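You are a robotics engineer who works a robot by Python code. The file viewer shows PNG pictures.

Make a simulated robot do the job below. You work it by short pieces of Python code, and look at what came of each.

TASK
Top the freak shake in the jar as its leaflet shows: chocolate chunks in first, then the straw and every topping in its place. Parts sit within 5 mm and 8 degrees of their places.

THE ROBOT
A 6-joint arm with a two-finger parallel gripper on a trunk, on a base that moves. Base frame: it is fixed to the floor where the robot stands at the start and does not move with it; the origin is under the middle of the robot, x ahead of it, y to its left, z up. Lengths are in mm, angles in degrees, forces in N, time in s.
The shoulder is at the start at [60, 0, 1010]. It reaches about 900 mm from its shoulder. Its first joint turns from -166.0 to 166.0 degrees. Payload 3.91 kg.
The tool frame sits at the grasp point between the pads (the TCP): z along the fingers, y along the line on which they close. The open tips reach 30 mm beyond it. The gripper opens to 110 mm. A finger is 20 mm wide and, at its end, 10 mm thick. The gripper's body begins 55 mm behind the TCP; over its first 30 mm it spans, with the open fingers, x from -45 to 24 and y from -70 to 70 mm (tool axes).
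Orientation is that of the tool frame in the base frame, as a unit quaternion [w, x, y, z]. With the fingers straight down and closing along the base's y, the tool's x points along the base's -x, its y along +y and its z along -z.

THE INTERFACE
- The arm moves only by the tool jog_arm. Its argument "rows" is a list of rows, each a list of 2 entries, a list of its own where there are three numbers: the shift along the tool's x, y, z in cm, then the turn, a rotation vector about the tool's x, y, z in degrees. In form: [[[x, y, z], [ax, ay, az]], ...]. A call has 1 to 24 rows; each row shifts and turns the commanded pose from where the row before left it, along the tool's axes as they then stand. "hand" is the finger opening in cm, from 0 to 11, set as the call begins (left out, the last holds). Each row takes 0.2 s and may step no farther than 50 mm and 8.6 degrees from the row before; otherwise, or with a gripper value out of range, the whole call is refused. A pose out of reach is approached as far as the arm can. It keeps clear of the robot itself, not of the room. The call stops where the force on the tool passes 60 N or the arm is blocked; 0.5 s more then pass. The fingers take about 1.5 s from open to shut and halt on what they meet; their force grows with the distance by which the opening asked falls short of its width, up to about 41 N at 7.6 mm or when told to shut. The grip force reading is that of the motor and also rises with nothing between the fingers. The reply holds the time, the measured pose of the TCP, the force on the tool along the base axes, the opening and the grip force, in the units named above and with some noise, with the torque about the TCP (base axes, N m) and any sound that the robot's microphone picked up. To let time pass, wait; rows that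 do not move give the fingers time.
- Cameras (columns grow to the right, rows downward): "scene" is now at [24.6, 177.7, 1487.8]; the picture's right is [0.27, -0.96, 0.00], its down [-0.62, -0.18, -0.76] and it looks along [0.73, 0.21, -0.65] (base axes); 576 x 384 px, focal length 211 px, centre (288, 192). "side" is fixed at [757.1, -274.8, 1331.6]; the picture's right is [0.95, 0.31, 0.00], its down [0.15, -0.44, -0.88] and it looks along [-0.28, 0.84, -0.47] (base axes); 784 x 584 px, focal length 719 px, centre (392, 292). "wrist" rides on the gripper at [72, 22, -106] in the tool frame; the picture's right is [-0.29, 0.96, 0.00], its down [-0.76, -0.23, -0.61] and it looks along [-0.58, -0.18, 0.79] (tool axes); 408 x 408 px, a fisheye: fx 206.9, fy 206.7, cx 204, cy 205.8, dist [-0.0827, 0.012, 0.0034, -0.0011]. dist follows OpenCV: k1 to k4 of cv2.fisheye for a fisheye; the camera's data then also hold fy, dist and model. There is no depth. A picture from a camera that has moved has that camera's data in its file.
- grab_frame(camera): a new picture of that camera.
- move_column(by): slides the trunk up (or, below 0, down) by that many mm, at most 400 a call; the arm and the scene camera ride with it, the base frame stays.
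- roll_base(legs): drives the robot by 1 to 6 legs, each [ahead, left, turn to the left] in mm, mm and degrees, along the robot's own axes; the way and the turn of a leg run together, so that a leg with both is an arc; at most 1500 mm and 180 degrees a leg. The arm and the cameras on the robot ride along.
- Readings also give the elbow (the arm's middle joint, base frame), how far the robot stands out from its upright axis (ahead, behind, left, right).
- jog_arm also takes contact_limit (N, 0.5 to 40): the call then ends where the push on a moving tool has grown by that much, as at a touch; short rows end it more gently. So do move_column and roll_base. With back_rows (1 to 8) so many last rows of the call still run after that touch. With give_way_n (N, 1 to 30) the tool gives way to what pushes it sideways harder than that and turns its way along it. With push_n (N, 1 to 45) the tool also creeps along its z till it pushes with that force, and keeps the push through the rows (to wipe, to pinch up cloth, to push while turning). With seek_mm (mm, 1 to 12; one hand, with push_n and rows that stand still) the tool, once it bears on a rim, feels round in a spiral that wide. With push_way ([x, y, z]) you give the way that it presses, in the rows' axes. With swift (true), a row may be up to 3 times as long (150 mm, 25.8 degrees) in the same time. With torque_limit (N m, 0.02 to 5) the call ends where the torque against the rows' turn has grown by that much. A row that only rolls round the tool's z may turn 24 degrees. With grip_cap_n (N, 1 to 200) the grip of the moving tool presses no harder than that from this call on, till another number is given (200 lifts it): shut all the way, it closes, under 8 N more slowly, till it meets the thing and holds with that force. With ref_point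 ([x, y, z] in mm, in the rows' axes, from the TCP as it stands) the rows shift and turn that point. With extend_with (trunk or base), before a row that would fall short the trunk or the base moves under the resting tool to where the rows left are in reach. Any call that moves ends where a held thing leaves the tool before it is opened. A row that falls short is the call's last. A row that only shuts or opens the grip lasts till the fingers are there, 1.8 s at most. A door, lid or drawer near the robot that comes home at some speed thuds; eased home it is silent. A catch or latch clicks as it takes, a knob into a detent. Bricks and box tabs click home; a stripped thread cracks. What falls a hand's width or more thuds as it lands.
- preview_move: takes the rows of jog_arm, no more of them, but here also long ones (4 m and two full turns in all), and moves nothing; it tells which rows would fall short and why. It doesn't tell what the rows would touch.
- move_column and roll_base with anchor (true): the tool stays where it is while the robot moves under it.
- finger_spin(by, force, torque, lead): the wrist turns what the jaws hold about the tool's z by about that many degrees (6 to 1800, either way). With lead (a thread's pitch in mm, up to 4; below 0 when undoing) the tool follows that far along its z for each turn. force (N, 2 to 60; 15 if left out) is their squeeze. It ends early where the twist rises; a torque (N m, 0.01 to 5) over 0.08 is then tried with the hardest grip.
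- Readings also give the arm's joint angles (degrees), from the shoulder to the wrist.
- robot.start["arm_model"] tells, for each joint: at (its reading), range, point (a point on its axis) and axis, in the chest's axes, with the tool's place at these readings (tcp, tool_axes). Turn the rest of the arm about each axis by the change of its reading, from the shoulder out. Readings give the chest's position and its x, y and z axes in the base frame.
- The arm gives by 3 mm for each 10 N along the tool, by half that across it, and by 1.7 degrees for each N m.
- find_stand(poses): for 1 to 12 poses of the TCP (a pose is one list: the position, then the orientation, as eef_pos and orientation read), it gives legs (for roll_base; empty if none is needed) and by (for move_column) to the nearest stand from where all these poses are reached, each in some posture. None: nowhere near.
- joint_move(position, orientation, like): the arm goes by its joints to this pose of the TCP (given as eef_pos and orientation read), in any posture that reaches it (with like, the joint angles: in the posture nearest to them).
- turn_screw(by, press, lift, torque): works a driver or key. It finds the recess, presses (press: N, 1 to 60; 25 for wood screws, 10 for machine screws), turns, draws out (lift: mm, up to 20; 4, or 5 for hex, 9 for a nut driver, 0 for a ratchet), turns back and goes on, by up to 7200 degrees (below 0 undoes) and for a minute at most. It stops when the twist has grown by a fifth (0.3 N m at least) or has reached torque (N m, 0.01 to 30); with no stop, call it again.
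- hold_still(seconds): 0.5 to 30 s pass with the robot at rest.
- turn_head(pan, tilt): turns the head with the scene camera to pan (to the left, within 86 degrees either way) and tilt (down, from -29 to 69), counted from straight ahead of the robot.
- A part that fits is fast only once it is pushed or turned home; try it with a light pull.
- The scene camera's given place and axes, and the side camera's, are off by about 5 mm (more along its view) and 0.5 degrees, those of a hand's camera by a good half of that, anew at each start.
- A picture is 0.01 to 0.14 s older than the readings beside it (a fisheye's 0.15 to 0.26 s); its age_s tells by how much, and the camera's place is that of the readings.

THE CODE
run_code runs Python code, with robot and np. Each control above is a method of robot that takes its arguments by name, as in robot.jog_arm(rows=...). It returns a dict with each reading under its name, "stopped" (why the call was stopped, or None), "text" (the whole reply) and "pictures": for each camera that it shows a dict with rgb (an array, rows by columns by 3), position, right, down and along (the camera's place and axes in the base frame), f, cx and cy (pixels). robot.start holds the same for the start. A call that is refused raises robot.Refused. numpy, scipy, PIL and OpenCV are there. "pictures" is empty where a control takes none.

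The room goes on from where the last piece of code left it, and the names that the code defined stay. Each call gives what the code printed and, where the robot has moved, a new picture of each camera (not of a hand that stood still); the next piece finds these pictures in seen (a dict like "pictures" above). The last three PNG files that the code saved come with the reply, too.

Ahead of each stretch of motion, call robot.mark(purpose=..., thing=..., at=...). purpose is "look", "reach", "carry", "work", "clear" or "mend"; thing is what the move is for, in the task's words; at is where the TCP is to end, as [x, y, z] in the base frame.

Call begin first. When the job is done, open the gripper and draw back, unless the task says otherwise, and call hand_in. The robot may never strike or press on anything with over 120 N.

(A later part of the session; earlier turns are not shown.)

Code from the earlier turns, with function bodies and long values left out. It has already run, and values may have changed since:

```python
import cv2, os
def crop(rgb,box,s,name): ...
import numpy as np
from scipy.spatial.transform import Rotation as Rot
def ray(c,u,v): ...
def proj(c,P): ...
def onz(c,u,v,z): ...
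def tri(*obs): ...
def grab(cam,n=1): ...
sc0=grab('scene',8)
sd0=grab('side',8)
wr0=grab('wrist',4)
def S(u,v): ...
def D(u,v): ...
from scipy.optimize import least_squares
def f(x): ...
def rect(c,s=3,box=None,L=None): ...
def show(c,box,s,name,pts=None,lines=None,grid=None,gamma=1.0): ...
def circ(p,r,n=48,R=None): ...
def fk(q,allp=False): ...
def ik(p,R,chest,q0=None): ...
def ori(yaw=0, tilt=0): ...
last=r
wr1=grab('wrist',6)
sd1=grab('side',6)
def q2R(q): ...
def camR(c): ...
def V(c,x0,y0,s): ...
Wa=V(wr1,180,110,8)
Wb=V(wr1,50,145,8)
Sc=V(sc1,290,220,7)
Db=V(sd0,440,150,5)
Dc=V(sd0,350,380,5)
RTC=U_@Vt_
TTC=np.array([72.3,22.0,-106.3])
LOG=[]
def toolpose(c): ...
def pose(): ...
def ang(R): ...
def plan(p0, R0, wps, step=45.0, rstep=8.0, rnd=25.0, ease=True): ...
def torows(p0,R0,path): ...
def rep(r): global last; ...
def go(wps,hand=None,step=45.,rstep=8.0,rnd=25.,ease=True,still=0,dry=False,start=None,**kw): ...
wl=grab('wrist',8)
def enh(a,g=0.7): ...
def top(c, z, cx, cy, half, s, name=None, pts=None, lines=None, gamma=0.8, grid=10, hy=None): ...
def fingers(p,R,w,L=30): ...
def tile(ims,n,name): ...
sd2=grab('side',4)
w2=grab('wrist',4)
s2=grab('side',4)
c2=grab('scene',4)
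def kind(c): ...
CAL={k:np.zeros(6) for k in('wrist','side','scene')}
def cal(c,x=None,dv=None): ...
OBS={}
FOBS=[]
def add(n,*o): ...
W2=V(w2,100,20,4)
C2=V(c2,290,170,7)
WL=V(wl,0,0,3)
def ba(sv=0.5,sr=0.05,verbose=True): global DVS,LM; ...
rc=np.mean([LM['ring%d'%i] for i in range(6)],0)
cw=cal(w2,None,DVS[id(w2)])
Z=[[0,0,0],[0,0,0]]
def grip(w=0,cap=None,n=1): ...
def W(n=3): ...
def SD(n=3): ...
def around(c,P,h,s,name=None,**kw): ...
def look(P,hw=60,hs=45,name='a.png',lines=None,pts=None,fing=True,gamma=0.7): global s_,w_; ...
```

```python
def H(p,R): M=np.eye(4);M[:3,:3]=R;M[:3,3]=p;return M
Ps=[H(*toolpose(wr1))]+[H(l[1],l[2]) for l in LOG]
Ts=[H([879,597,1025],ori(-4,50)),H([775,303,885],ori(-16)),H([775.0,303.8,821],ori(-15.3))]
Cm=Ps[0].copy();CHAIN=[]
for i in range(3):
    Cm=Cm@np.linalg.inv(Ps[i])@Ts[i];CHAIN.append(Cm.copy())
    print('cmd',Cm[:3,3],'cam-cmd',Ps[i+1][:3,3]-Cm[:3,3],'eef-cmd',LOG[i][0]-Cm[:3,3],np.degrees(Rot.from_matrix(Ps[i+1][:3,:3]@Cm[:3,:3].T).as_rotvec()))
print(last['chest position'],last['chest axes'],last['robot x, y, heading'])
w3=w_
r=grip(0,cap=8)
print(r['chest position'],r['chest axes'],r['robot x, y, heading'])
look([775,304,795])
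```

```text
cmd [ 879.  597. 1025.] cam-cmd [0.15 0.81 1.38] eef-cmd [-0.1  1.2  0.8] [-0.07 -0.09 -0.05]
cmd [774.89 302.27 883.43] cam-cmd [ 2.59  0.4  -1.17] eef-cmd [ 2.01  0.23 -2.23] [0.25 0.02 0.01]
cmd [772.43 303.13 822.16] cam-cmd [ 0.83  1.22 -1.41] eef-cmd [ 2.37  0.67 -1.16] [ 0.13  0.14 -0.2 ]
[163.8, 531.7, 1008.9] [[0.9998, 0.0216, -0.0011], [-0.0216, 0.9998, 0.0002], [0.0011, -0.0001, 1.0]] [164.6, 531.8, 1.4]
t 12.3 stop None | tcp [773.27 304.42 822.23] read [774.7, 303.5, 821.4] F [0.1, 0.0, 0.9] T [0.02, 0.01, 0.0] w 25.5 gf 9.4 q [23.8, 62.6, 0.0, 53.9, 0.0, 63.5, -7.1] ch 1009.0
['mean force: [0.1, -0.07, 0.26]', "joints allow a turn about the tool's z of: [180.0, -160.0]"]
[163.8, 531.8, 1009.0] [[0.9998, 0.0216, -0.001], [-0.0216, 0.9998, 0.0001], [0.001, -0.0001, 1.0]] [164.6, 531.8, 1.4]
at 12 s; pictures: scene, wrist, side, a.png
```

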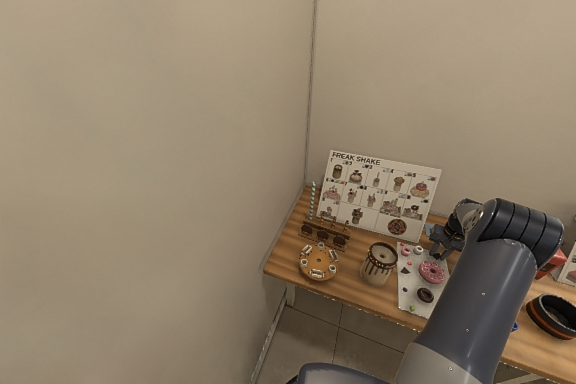

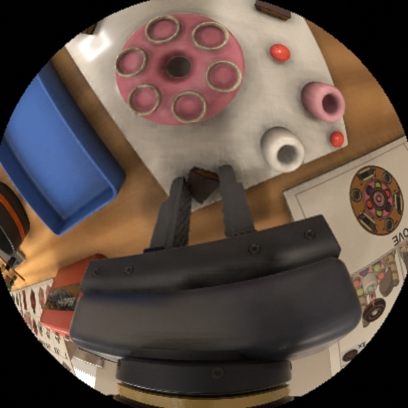

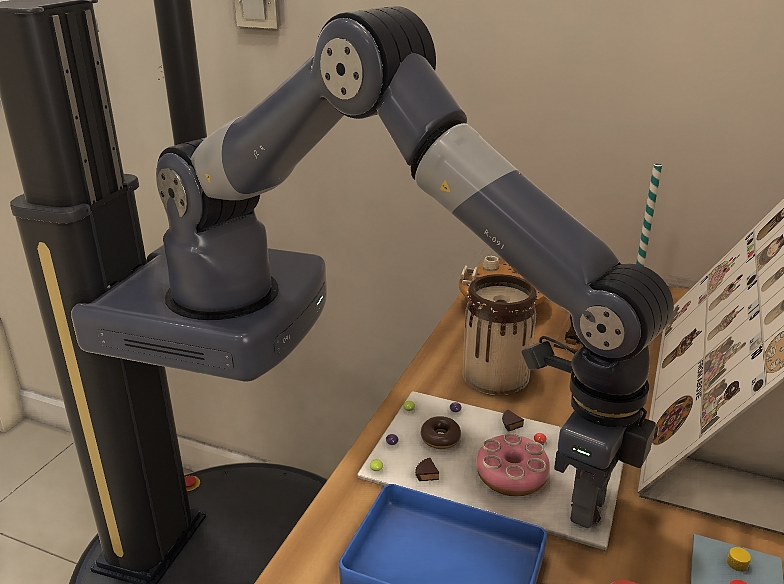

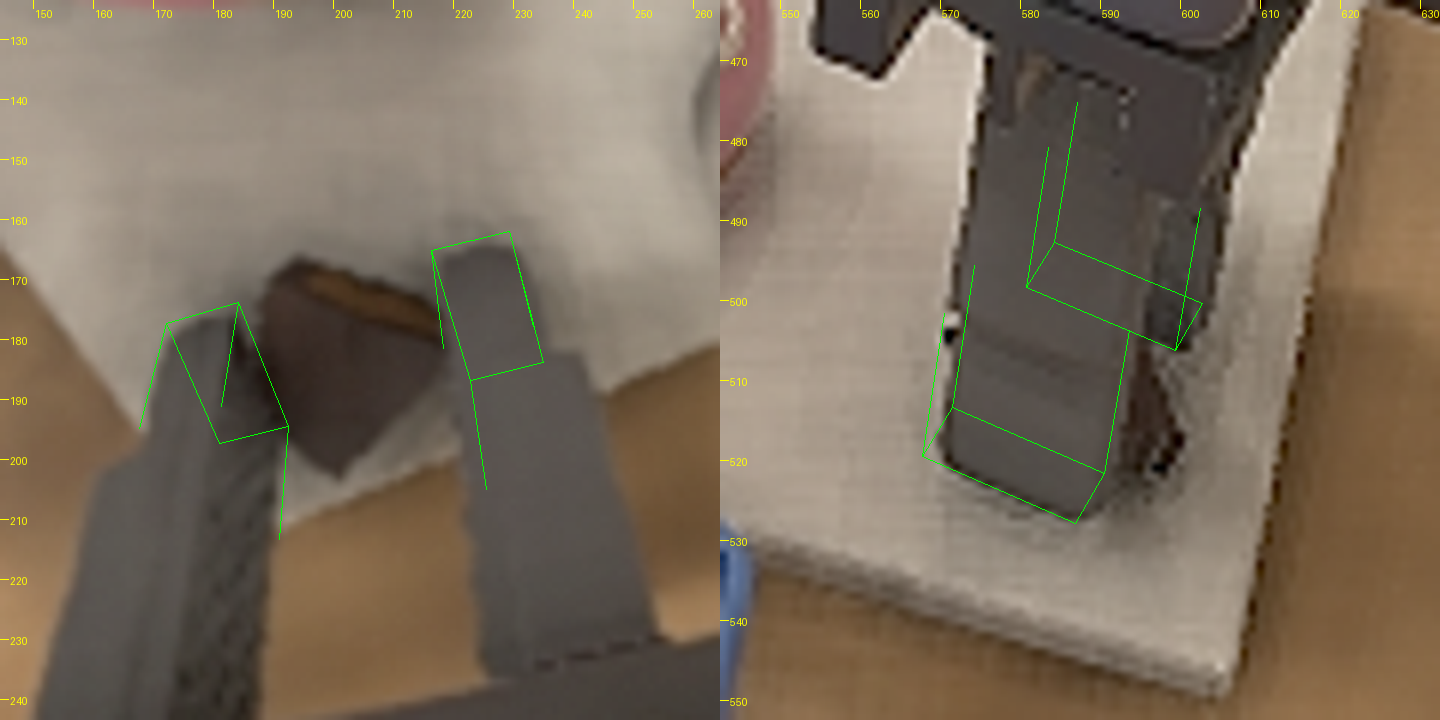

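```python
FUSED=None
def fuse(r,c):
    pc,Rc=toolpose(c);pe=np.array(r['eef_pos']);Re=q2R(r['orientation'])
    return 0.7*pe+0.3*pc,Rot.from_matrix([Rc,Re]).mean().as_matrix()
def rep(r):
    global last,FUSED
    last=r;c=robot.grab_frame(camera='wrist')['pictures']['wrist'];pc,Rc=toolpose(c)
    LOG.append((np.array(r['eef_pos']),pc,Rc));FUSED=fuse(r,c);p,R=FUSED
    print('t',r['clock'],'stop',r['stopped'],'| tcp',p,'cam-eef',pc-r['eef_pos'],'F',r['force'],'T',r['wrist_torque'],'w',r['grip_width'],'gf',r['grasp_force'],'q',r['joint angles'],'ch',r['chest position'][2])
    ex=[l for l in r['text'].split('\n') if l.split(':')[0] not in robot.start and not l.startswith('joints allow')]
    if ex: print(ex)
    return p,R
def pose(): return FUSED[0].copy(),FUSED[1].copy()
def setpose(c,p,R):
    c=dict(c);c['position']=p+R@TTC;c['right'],c['down'],c['along']=(R@RTC).T;return c
def W(n=3): return cal(setpose(grab('wrist',n),*FUSED))
rep(last)
def dirv(a): return np.array([np.cos(np.radians(a)),np.sin(np.radians(a)),0])
def gray(c): return c['rgb'].astype(np.float32)@np.array([.3,.5,.2],np.float32)
def samp(img,q): return cv2.remap(img,q[...,0].astype(np.float32),q[...,1].astype(np.float32),cv2.INTER_CUBIC)
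def edgepts(c,ctr,r,sign,win=3.,angs=None,img=None,R=None,thr=0.3):
    img=gray(c) if img is None else img
    A=np.radians(np.arange(0,360,6) if angs is None else np.array(angs));rr=np.arange(r-win,r+win+.01,0.1)
    Dv=np.stack([np.cos(A),np.sin(A),0*A],1)
    if R is not None: Dv=Dv@R.T
    P=np.array(ctr)+Dv[:,None]*rr[None,:,None];q=proj(c,P.reshape(-1,3)).reshape(len(A),len(rr),2)
    from scipy.ndimage import gaussian_filter1d as gf
    g=gf(samp(img,q),3,axis=1,order=1,mode='nearest')*sign;k=g.argmax(1);m=g.max(1)
    ok=(k>1)&(k<len(rr)-2)&(m>thr*np.percentile(m,75))
    return q[np.arange(len(A)),k][ok]
def fitcirc(items,ctr,r,fixz=False,fixr=False):
    # items: (camera, pixel points) on one level circle
    def f(x):
        z=ctr[2] if fixz else x[2];rr=r if fixr else x[3];o=[]
        for c,q in items:
            P=np.array([onz(c,a,b,z) for a,b in q]);o.append(np.linalg.norm(P[:,:2]-x[:2],axis=1)-rr)
        return np.r_[np.concatenate(o),1e-3*(x[2]-ctr[2]),1e-3*(x[3]-r)]
    s=least_squares(f,np.r_[ctr,r],loss='soft_l1',f_scale=0.3);print('circle',s.x,'n',len(s.fun),'med',np.median(abs(s.fun)).round(2));return s.x
J,_=tri((cal(c2),)+C2(653,584)[1:],(cal(sd0),)+Db(313,697)[1:],(cal(sc0),)+S(468,572)[1:]);print(J,_)
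t=J+22.5*dirv(-84)
robot.mark(purpose='carry',thing='chocolate chunk',at=[t[0],t[1],944])
p,R=pose()
r=go([([p[0],p[1],870],R),([t[0]+35,t[1]-60,985],ori(0)),([t[0],t[1],968],ori(6))],rnd=40)
look(J,hw=72,hs=60,lines=[circ(J,36.8),circ(J-[0,0,14],10.5)])
```

```text
t 12.3 stop None | tcp [774.27 303.78 821.65] cam-eef [-1.43  0.92  0.83] F [0.1, 0.0, 0.9] T [0.02, 0.01, 0.0] w 25.5 gf 9.4 q [23.8, 62.6, 0.0, 53.9, 0.0, 63.5, -7.1] ch 1009.0
['mean force: [0.1, -0.07, 0.26]']
[635.39 528.63 911.35] [1.3, 1.8, 2.4]
t 15.2 stop None | tcp [636.79 507.25 966.14] cam-eef [0.98 0.16 0.81] F [-0.5, 0.5, -0.2] T [-0.02, 0.01, 0.04] w 25.5 gf 9.6 q [4.8, 25.6, 0.0, 91.5, -0.1, 63.2, -9.3] ch 1008.9
   err [-0.95  1.   -1.86] rot [-0.14  0.24 -0.23]
at 15 s; pictures: scene, wrist, side, a.png
```

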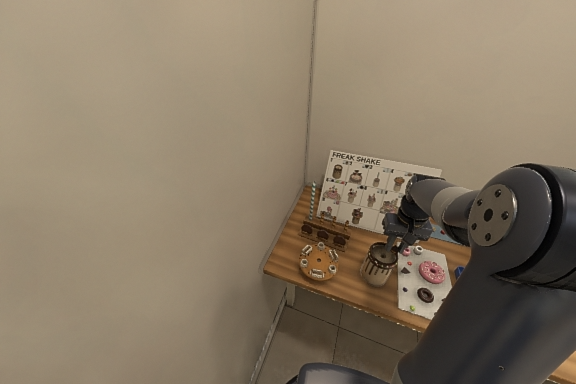

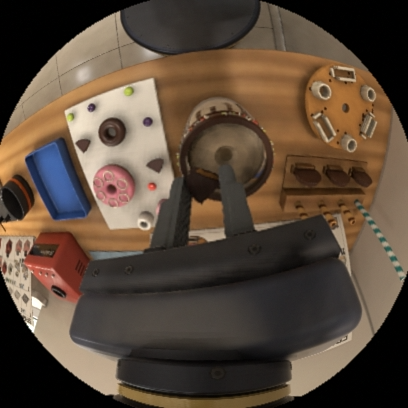

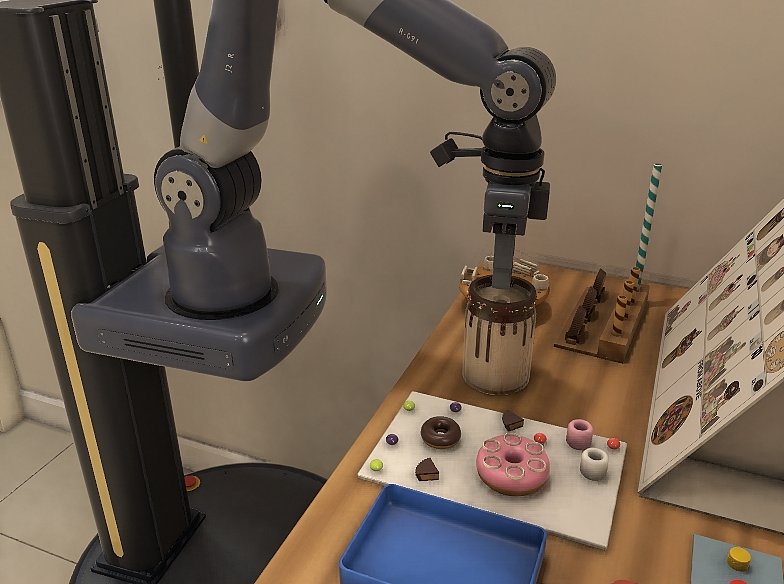

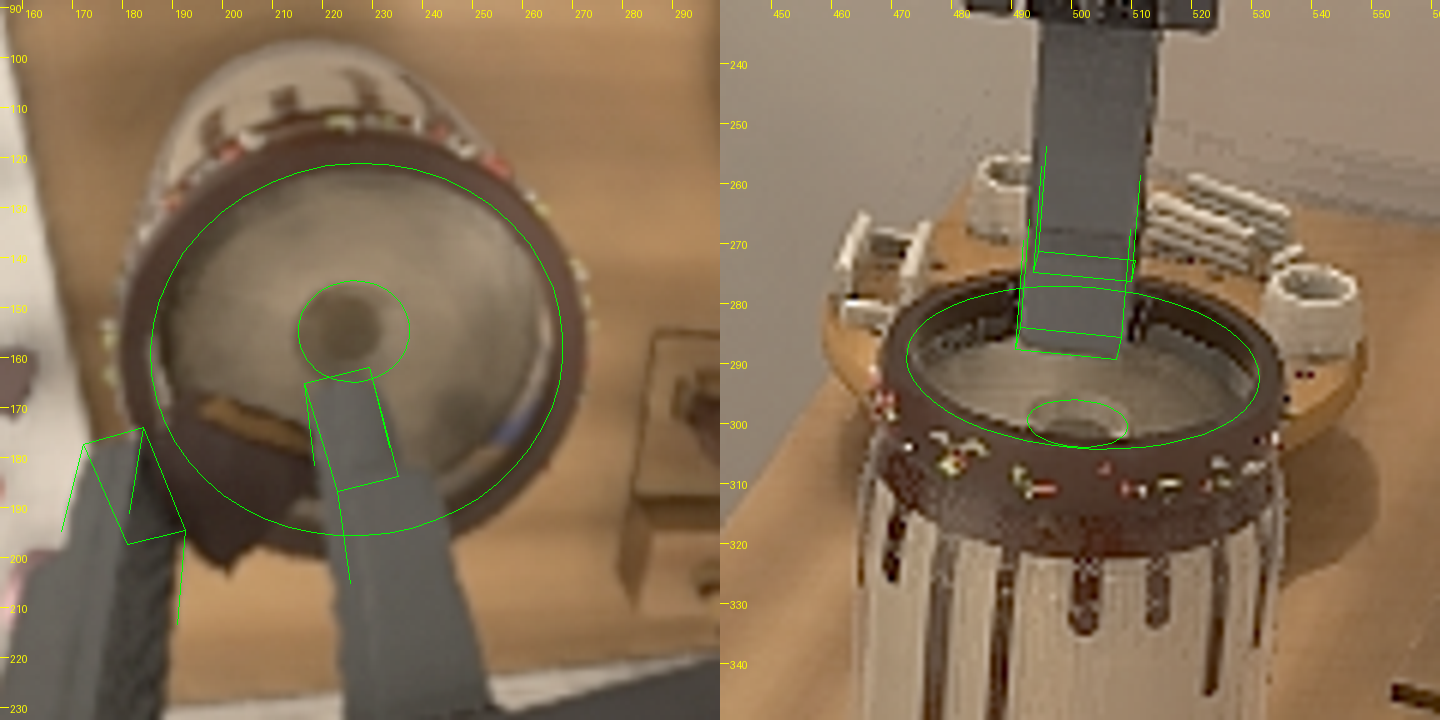

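```python
w4=w_;s4=s_
cs0=cal(sd0)
# inner rim, near side for each camera; outer rim, far side
qi_w=edgepts(w4,J,36,-1,angs=range(110,250,5));qi_s=edgepts(cs0,J,36,-1,win=5,angs=range(215,330,5))
qo_w=edgepts(w4,J,42.5,1,angs=list(range(20,75,4))+list(range(-8,8,4)));qo_s=edgepts(cs0,J,42.5,1,win=5,angs=range(55,150,5))
def fitjar():
    def f(x):
        o=[]
        for c,q,k in((w4,qi_w,3),(cs0,qi_s,3),(w4,qo_w,4),(cs0,qo_s,4)):
            P=np.array([onz(c,a,b,x[2]) for a,b in q]);o.append((np.linalg.norm(P[:,:2]-x[:2],axis=1)-x[k])*(1 if c is w4 else .5))
        return np.concatenate(o)
    s=least_squares(f,np.r_[J,36,42],loss='soft_l1',f_scale=.3);print(s.x,np.median(abs(s.fun)));return s.x
x=fitjar()
print(tri((w4,224.8,154.2),(cs0,500.8,303.3)))
tile([top(w4,x[2],635,530,55,7,lines=[circ(x[:3],x[3]),circ(x[:3],x[4])],pts=[x[:3]],gamma=.6),top(w4,894,635,530,55,7,lines=[circ(x[:3],7),circ(x[:3],10.5)],pts=[x[:3]],gamma=.6)],2,'a.png')
show(w4,(55,55,408,240),4,'b.png',grid=10,gamma=.8,pts=np.array(list(LM.values())))
```

```text
[634.85 528.38 913.77  35.44  41.54] 0.22928579553241235
(array([635.72, 527.3 , 893.53]), [0.3, 0.3])
at 15 s; pictures: a.png, b.png
```

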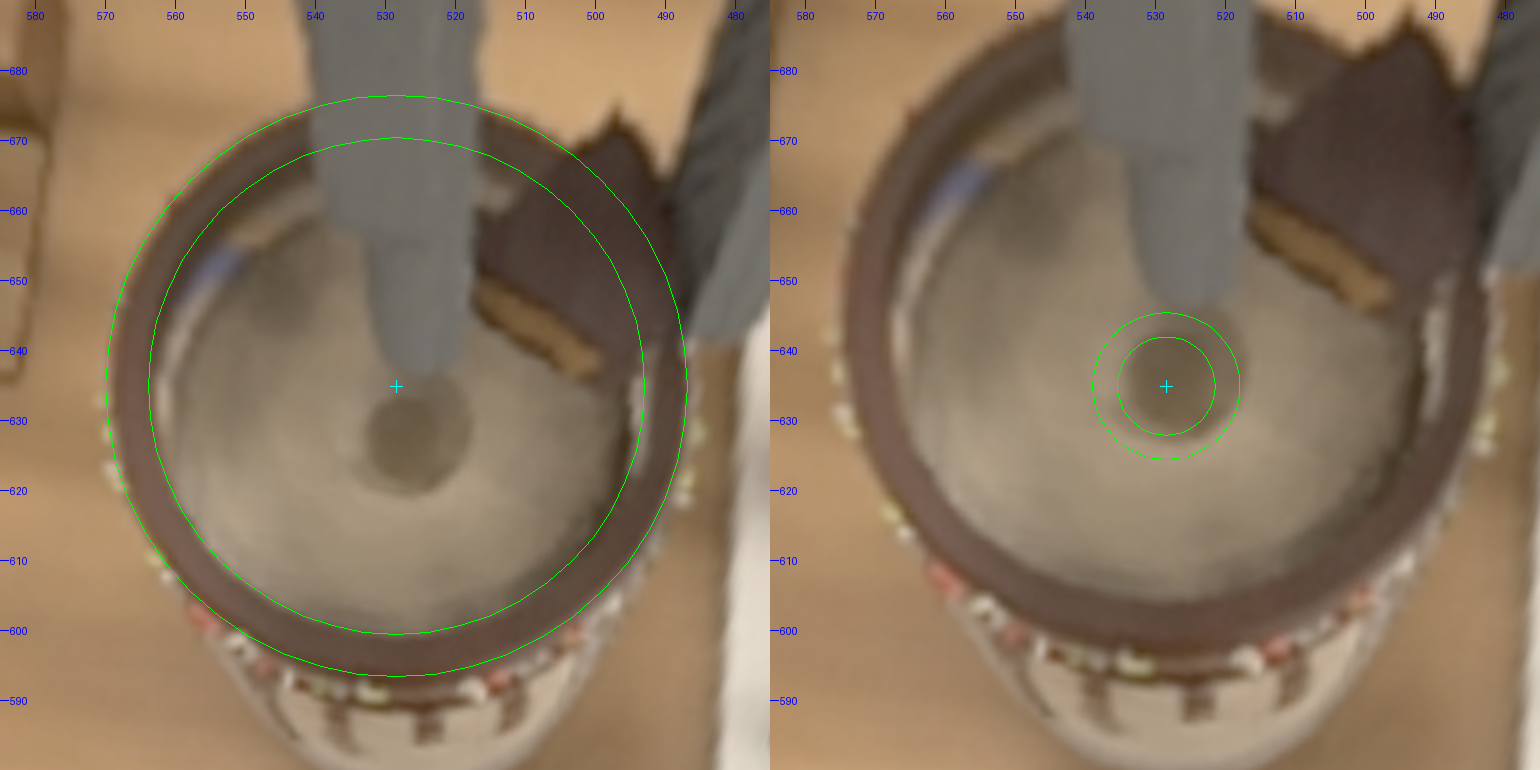

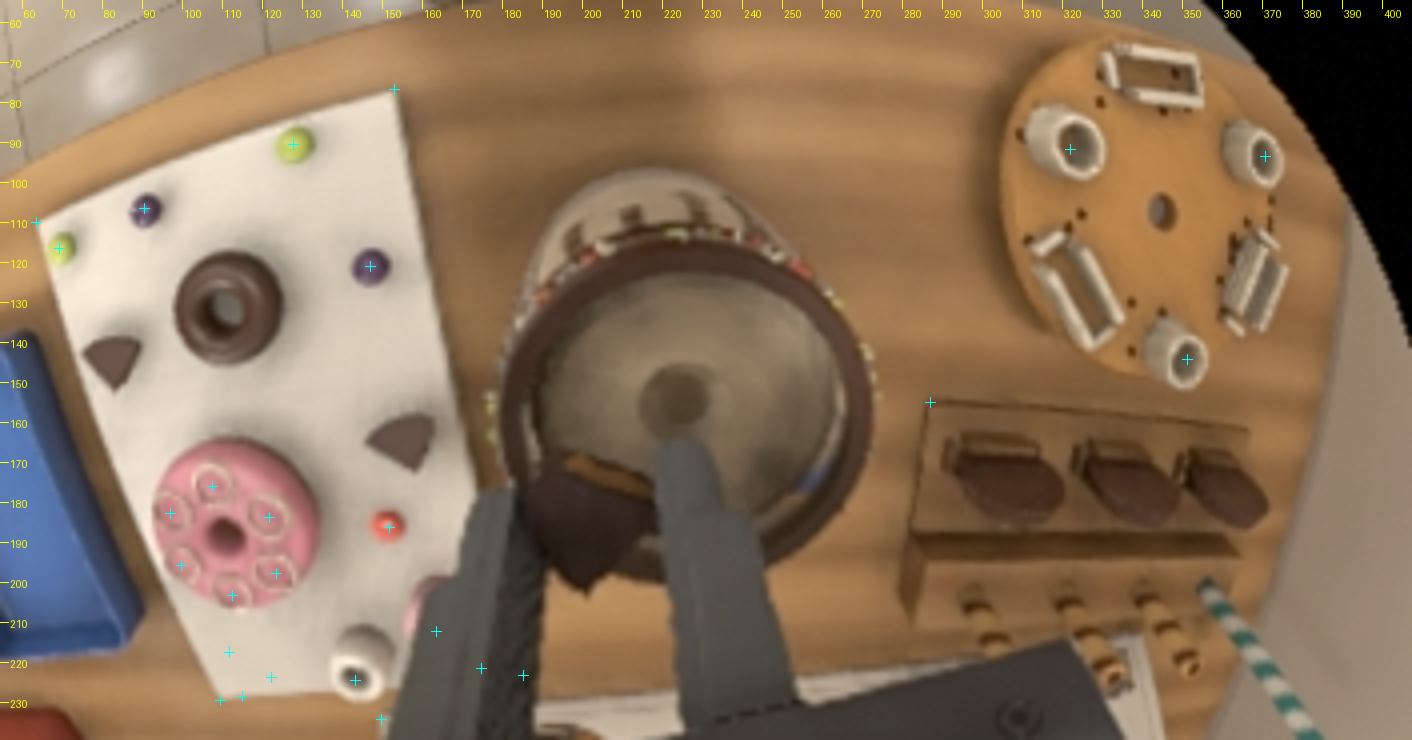

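```python
J=np.array([635.0,528.2,913.3])
t=J+21.3*dirv(-84)
r=go([([t[0],t[1],945.3],ori(6))],step=20)
robot.mark(purpose='clear',thing='chocolate chunk',at=[t[0],t[1],945])
r=grip(38)
look(J,hw=72,hs=60,lines=[circ(J,35.4),circ(J-[0,0,15],7)],gamma=.6)
```

```text
t 16.2 stop None | tcp [636.66 506.53 946.  ] cam-eef [-1.12  0.09 -0.01] F [0.1, 0.5, -0.1] T [0.01, 0.0, 0.0] w 25.5 gf 9.2 q [4.9, 27.2, 0.0, 93.3, 0.0, 59.3, -10.0] ch 1008.9
   err [-0.56 -0.49  0.7 ] rot [-0.07 -0.23  0.3 ]
t 16.8 stop None | tcp [637.88 506.98 946.56] cam-eef [1.27 0.28 0.18] F [-0.6, 1.4, 0.7] T [0.02, 0.0, 0.03] w 38.4 gf 0.1 q [4.8, 27.2, 0.0, 93.2, 0.0, 59.4, -9.9] ch 1008.9
['mean force: [-0.07, -0.22, 0.08]']
at 17 s; pictures: scene, wrist, side, a.png
```

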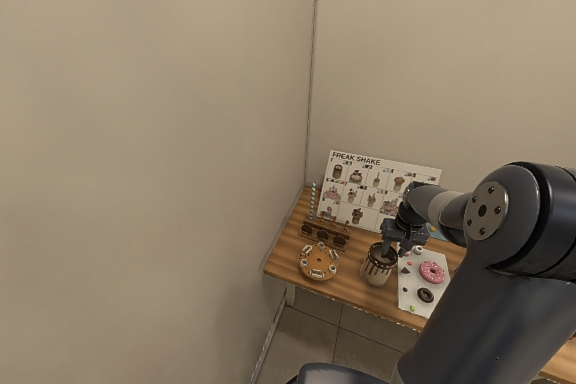

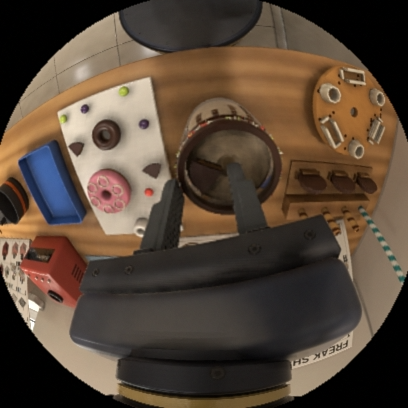

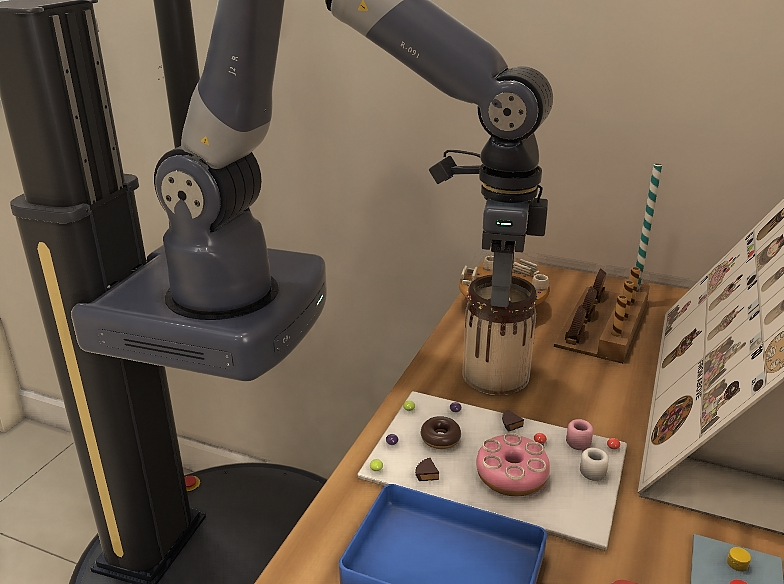

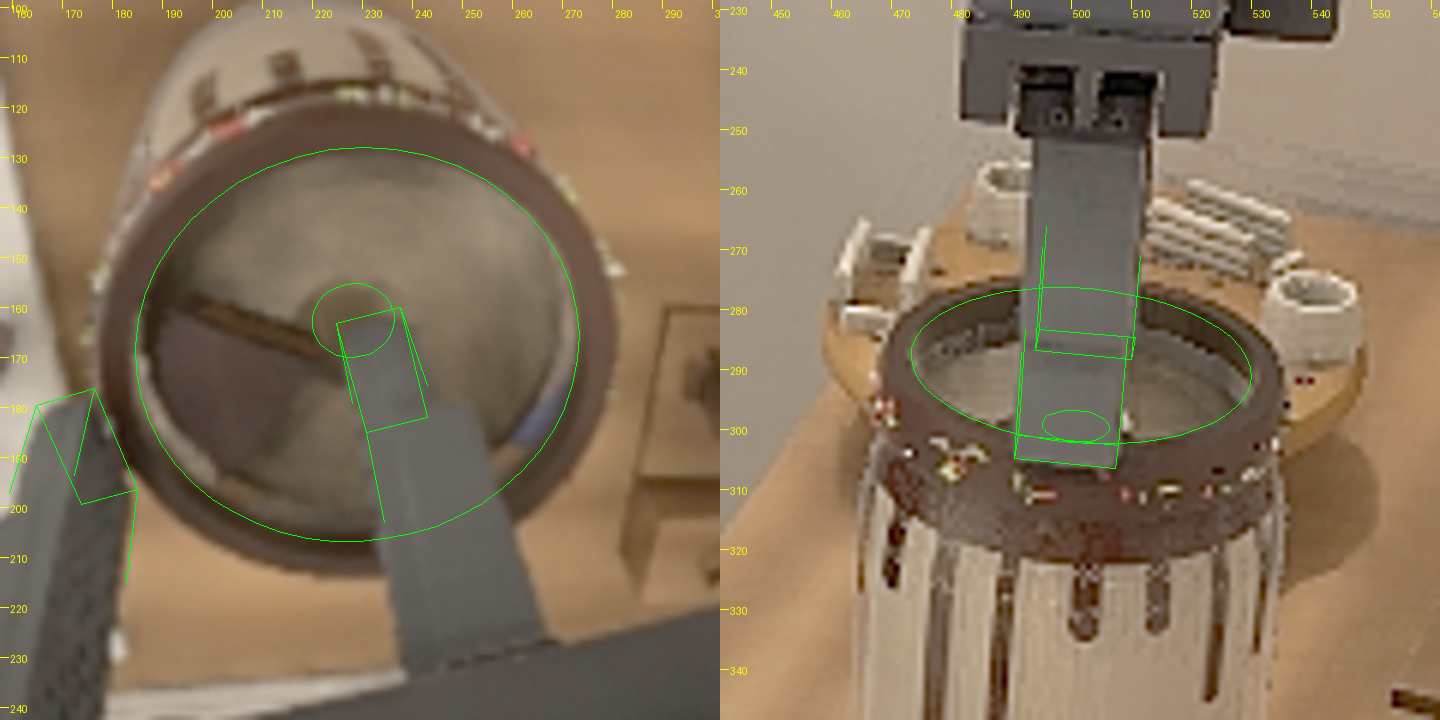

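```python
w5=w_
tile([top(w5,908,635,528,45,7,lines=[circ(J,6.3),circ(J,35.4)],gamma=.5),top(w4,797,610,312,25,12,gamma=.7,grid=5),top(cs0,797,610,312,25,12,gamma=.7,grid=5),top(w2['cal'] if False else cal(w2),797,680,425,25,12,gamma=.7,grid=5),top(w4,797,680,425,25,12,gamma=.7,grid=5),top(cs0,797,680,425,25,12,gamma=.7,grid=5)],3,'a.png')
```

```text
at 17 s; pictures: a.png
```

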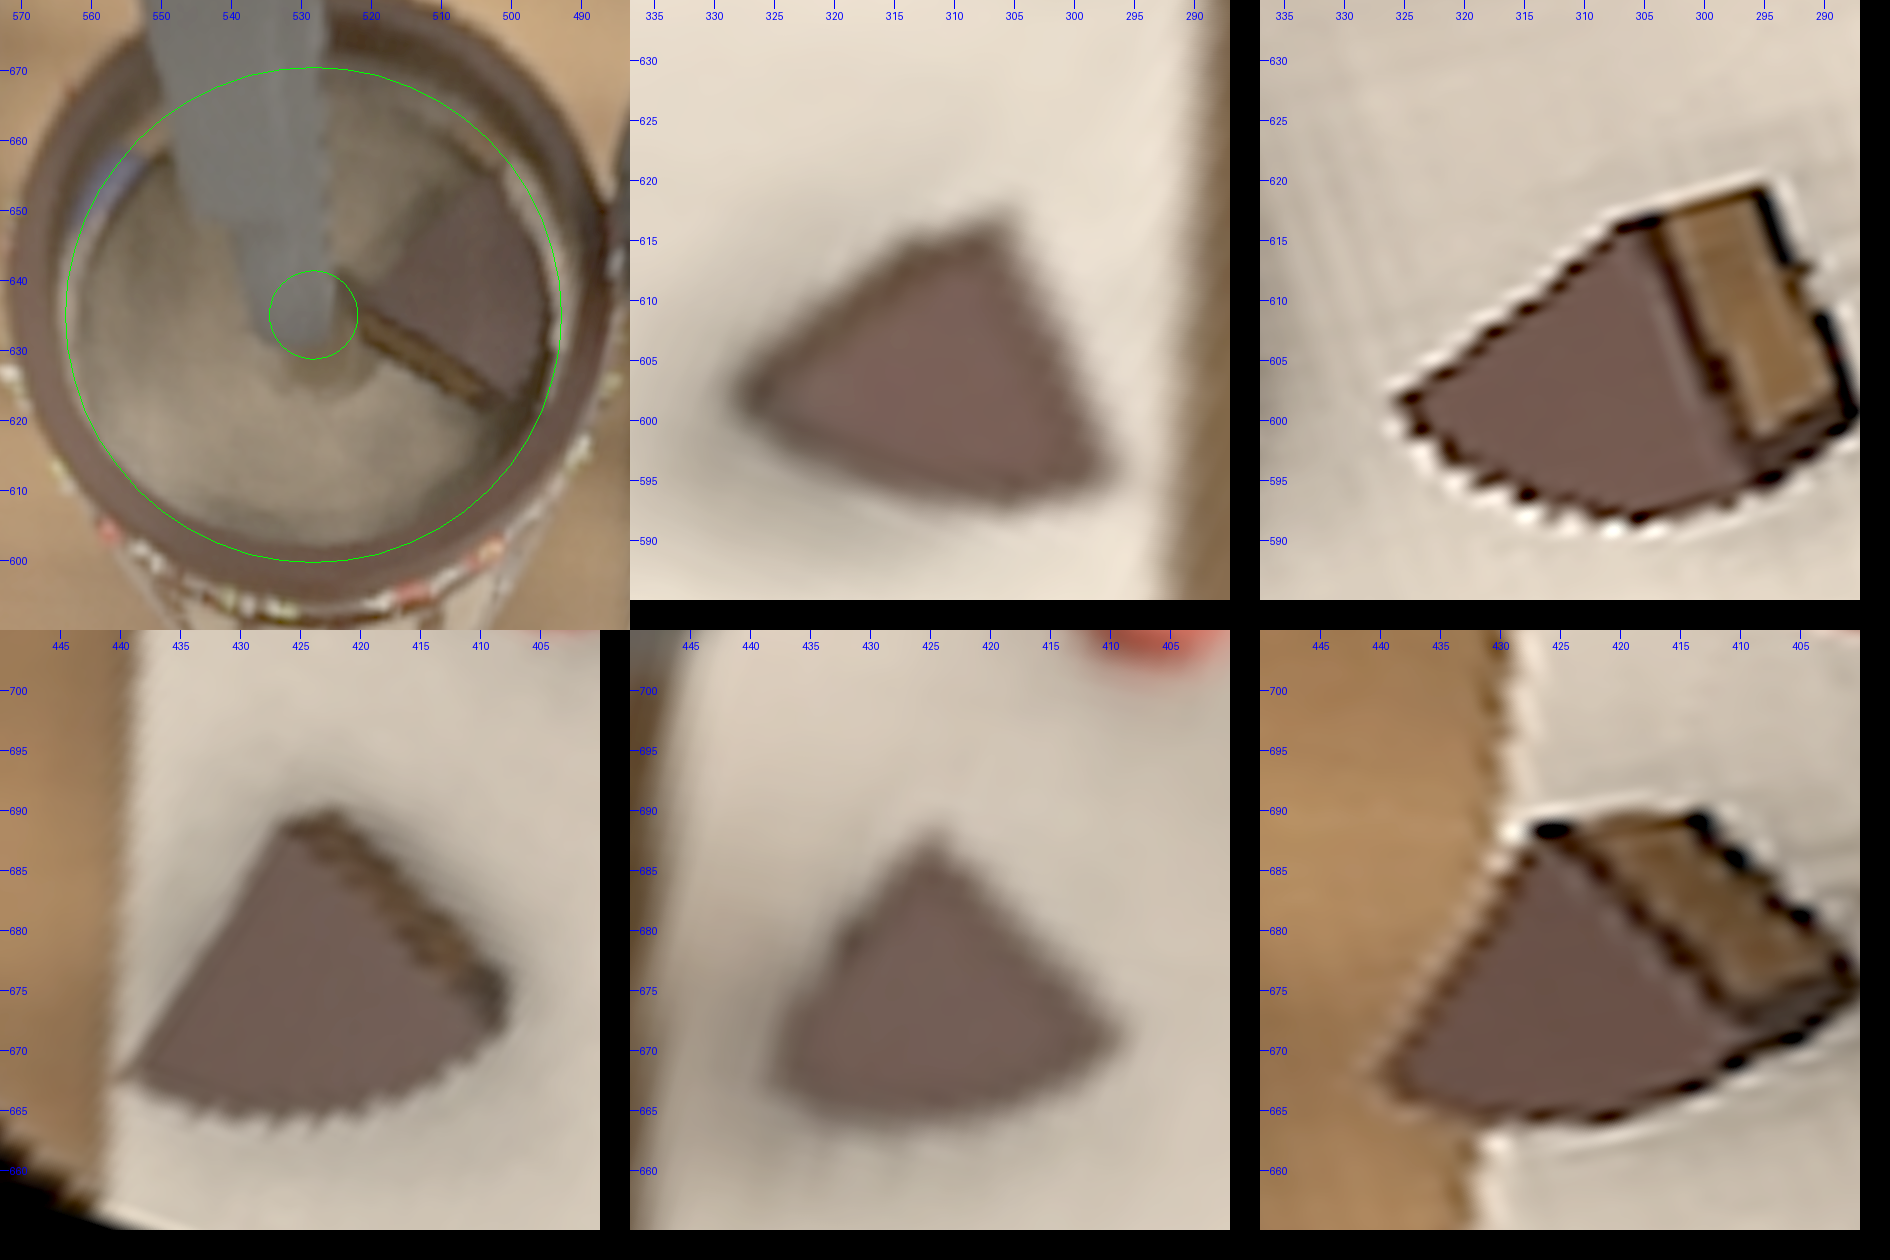

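```python
B=np.array([604.6,308.6,821.3])
robot.mark(purpose='reach',thing='chocolate chunk',at=list(B))
p,R=pose()
r=go([(p+[0,-8,22],R),([615,400,950],ori(45)),(B+[0,0,55],ori(75.5)),(B+[0,0,18],ori(75.5))],rnd=30)
w_=W();top(w_,797,604,309,25,14,'a.png',pts=[B],gamma=.7,grid=5)
```

```text
t 19.4 stop None | tcp [604.9  307.8  837.88] cam-eef [-0.35 -0.02 -0.4 ] F [0.0, -0.9, -0.7] T [0.01, -0.01, -0.03] w 38.4 gf 0.0 q [31.8, 42.4, 0.0, 91.7, 0.4, 46.0, -106.2] ch 1009.0
   err [ 0.3  -0.8  -1.42] rot [ 0.33 -0.   -0.1 ]
at 19 s; pictures: scene, wrist, side, a.png
```

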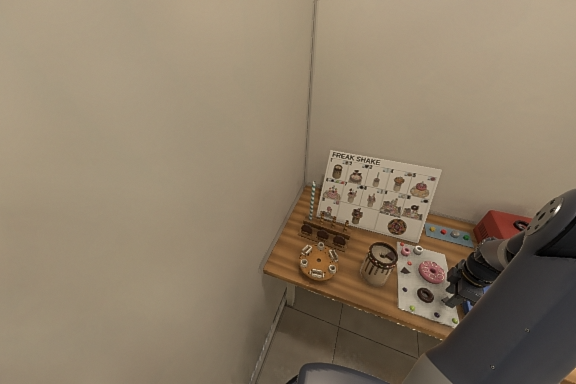

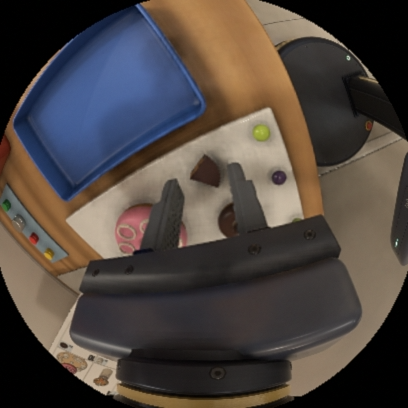

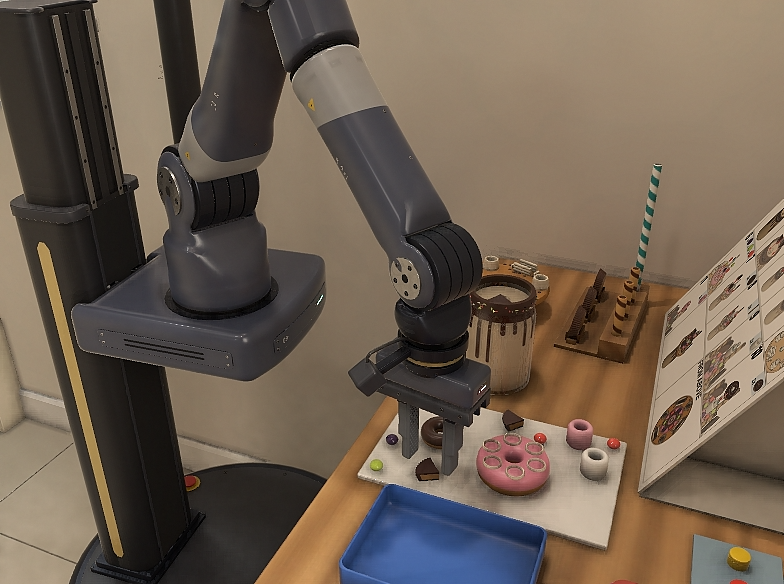

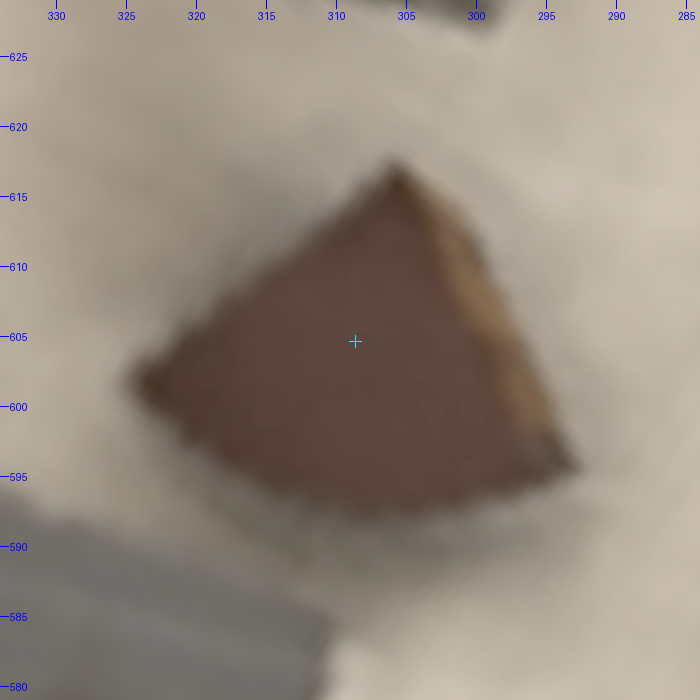

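```python
r=go([(B,ori(75.5))],step=20)
r=grip(0,cap=8)
assert 23<r['grip_width']<27
t=J+21.8*dirv(156)
robot.mark(purpose='carry',thing='chocolate chunk',at=[t[0],t[1],945])
p,R=pose()
r=go([(p+[0,0,50],R),([t[0],t[1]-95,975],ori(68)),([t[0],t[1]-10,975],ori(66)),([t[0],t[1],958],ori(66))],rnd=30)
look(J,hw=72,hs=60,lines=[circ(J,35.4),circ(J-[0,0,15],7)],gamma=.6)
p,R=pose()
top(w_,p[2]-24.2,t[0],t[1],30,12,'b.png',pts=[p],gamma=.6,grid=5)
```

```text
t 20.3 stop None | tcp [604.45 308.31 822.02] cam-eef [ 0.51  1.03 -0.26] F [-0.5, -0.5, -0.3] T [-0.01, 0.02, 0.03] w 38.4 gf 0.0 q [31.7, 44.3, 0.0, 92.4, -0.1, 43.2, -105.6] ch 1008.9
   err [-0.15 -0.29  0.72] rot [-0.21 -0.05 -0.24]
t 21.5 stop None | tcp [604.   307.92 822.19] cam-eef [ 0.01  0.38 -0.69] F [0.7, -0.1, 0.2] T [-0.01, -0.01, 0.02] w 25.6 gf 8.2 q [31.7, 44.3, 0.0, 92.3, -0.2, 43.4, -105.6] ch 1008.9
['mean force: [0.18, -0.05, 0.28]']
t 23.8 stop None | tcp [612.08 538.31 956.88] cam-eef [ 0.59 -0.98 -0.41] F [0.6, -0.2, 0.5] T [-0.01, 0.0, -0.01] w 25.6 gf 8.6 q [0.5, 22.9, 0.0, 97.3, 0.1, 59.8, -65.7] ch 1009.7
   err [-3.01  1.24 -1.12] rot [0.07 0.07 0.41]
at 24 s; pictures: scene, wrist, side, a.png, b.png
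```

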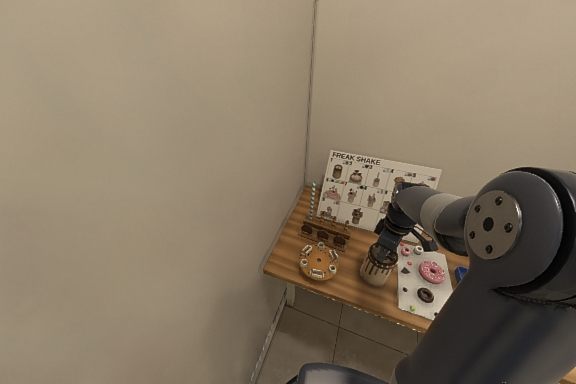

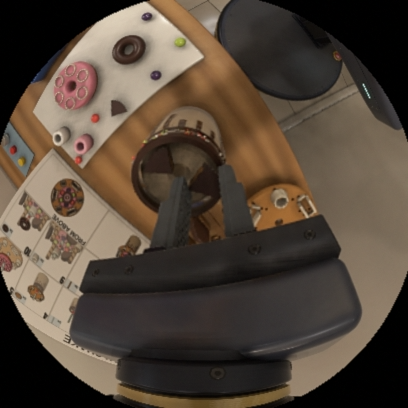

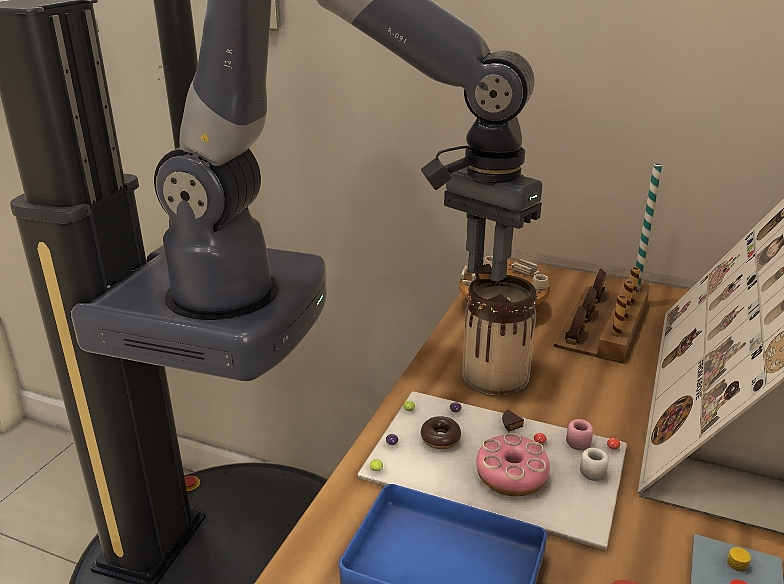

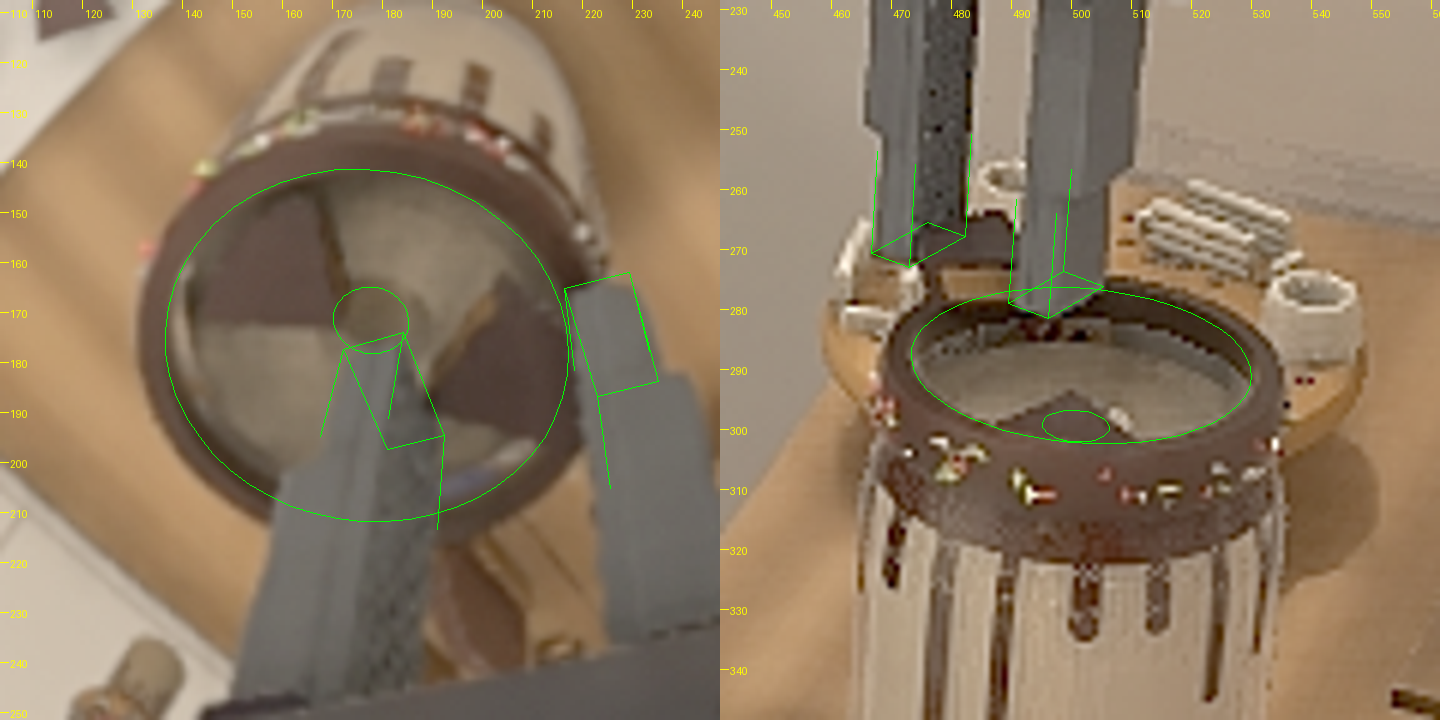

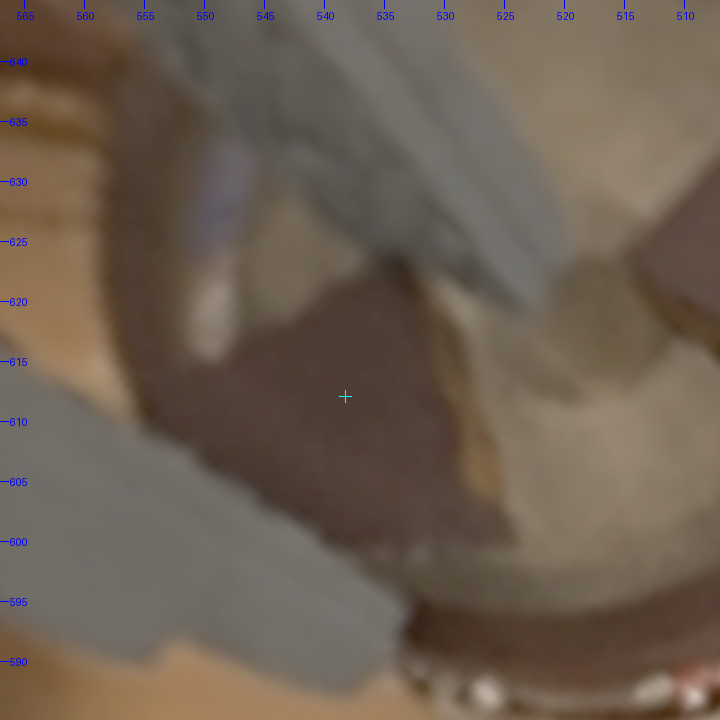

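```python
RC=pose()[1]@Rot.from_rotvec([0,0,np.radians(0.15)]).as_matrix()
def blend(g=0.25):
    global RC
    RC=Rot.from_rotvec(g*Rot.from_matrix(FUSED[1]@RC.T).as_rotvec()).as_matrix()@RC
def go(wps,hand=None,step=45.,rstep=8.0,rnd=25.,ease=True,still=0,dry=False,start=None,**kw):
    global RC
    p0=pose()[0] if start is None else np.array(start,float);R0=RC
    wps=[(w[0],w[1]) for w in wps]
    path=plan(p0,R0,wps,step,rstep,rnd,ease)
    rows=torows(p0,R0,path)+[Z]*still
    if dry:
        print(len(rows),robot.preview_move(rows=rows[:24])['text']);return
    if hand is not None: kw['hand']=hand/10.
    while rows:
        r=robot.jog_arm(rows=rows[:24],**kw);rows=rows[24:]
        if r['stopped']: break
    p,R=rep(r)
    print('   err',p-np.array(wps[-1][0]),'rot',np.degrees(Rot.from_matrix(R@path[-1][1].T).as_rotvec()))
    if r['stopped'] and ang(R0.T@path[-1][1])>1: RC=R
    else: RC=path[-1][1];blend()
    return r
r=go([([t[0],t[1],945.3],ori(66))],step=20)
robot.mark(purpose='clear',thing='chocolate chunk',at=[t[0],t[1],945])
r=grip(38)
w6=W()
A=np.array([676.3,424.1,821.3])
robot.mark(purpose='reach',thing='chocolate chunk',at=list(A))
p,R=pose()
r=go([(p+[0,-5,22],None),([672,425,965],ori(92)),(A+[0,-3,70],ori(95.5)),(A+[0,0,18],ori(95.5))],rnd=25)
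w_=W();tile([top(w_,797,676,424,25,14,None,pts=[A],gamma=.7,grid=5),top(w6,908,635,528,45,7,lines=[circ(J,6.3),circ(J,35.4)],gamma=.5)],2,'a.png')
```

```text
t 24.6 stop None | tcp [615.42 536.19 946.46] cam-eef [-0.25 -0.69  0.88] F [0.3, 0.2, -1.0] T [0.01, 0.03, 0.02] w 25.6 gf 8.3 q [0.8, 24.4, 0.0, 97.4, 0.2, 58.2, -65.6] ch 1009.6
   err [ 0.34 -0.87  1.16] rot [ 0.12 -0.02 -0.14]
t 25.2 stop None | tcp [615.9  536.6  946.04] cam-eef [-0.32 -0.67  0.8 ] F [0.4, 0.7, 0.6] T [-0.02, 0.01, 0.02] w 38.3 gf 0.1 q [0.8, 24.6, 0.0, 97.3, 0.1, 58.2, -65.5] ch 1009.6
['mean force: [-0.04, 0.16, -0.11]']
t 27.3 stop None | tcp [676.08 422.85 839.45] cam-eef [ 1.25 -0.49  1.18] F [-0.5, -0.7, 0.5] T [0.03, 0.02, 0.01] w 38.3 gf 0.0 q [14.9, 44.6, 0.0, 86.9, 0.0, 48.4, -109.0] ch 1009.7
   err [-0.22 -1.25  0.15] rot [ 0.03 -0.06 -0.08]
at 27 s; pictures: scene, wrist, side, a.png
```

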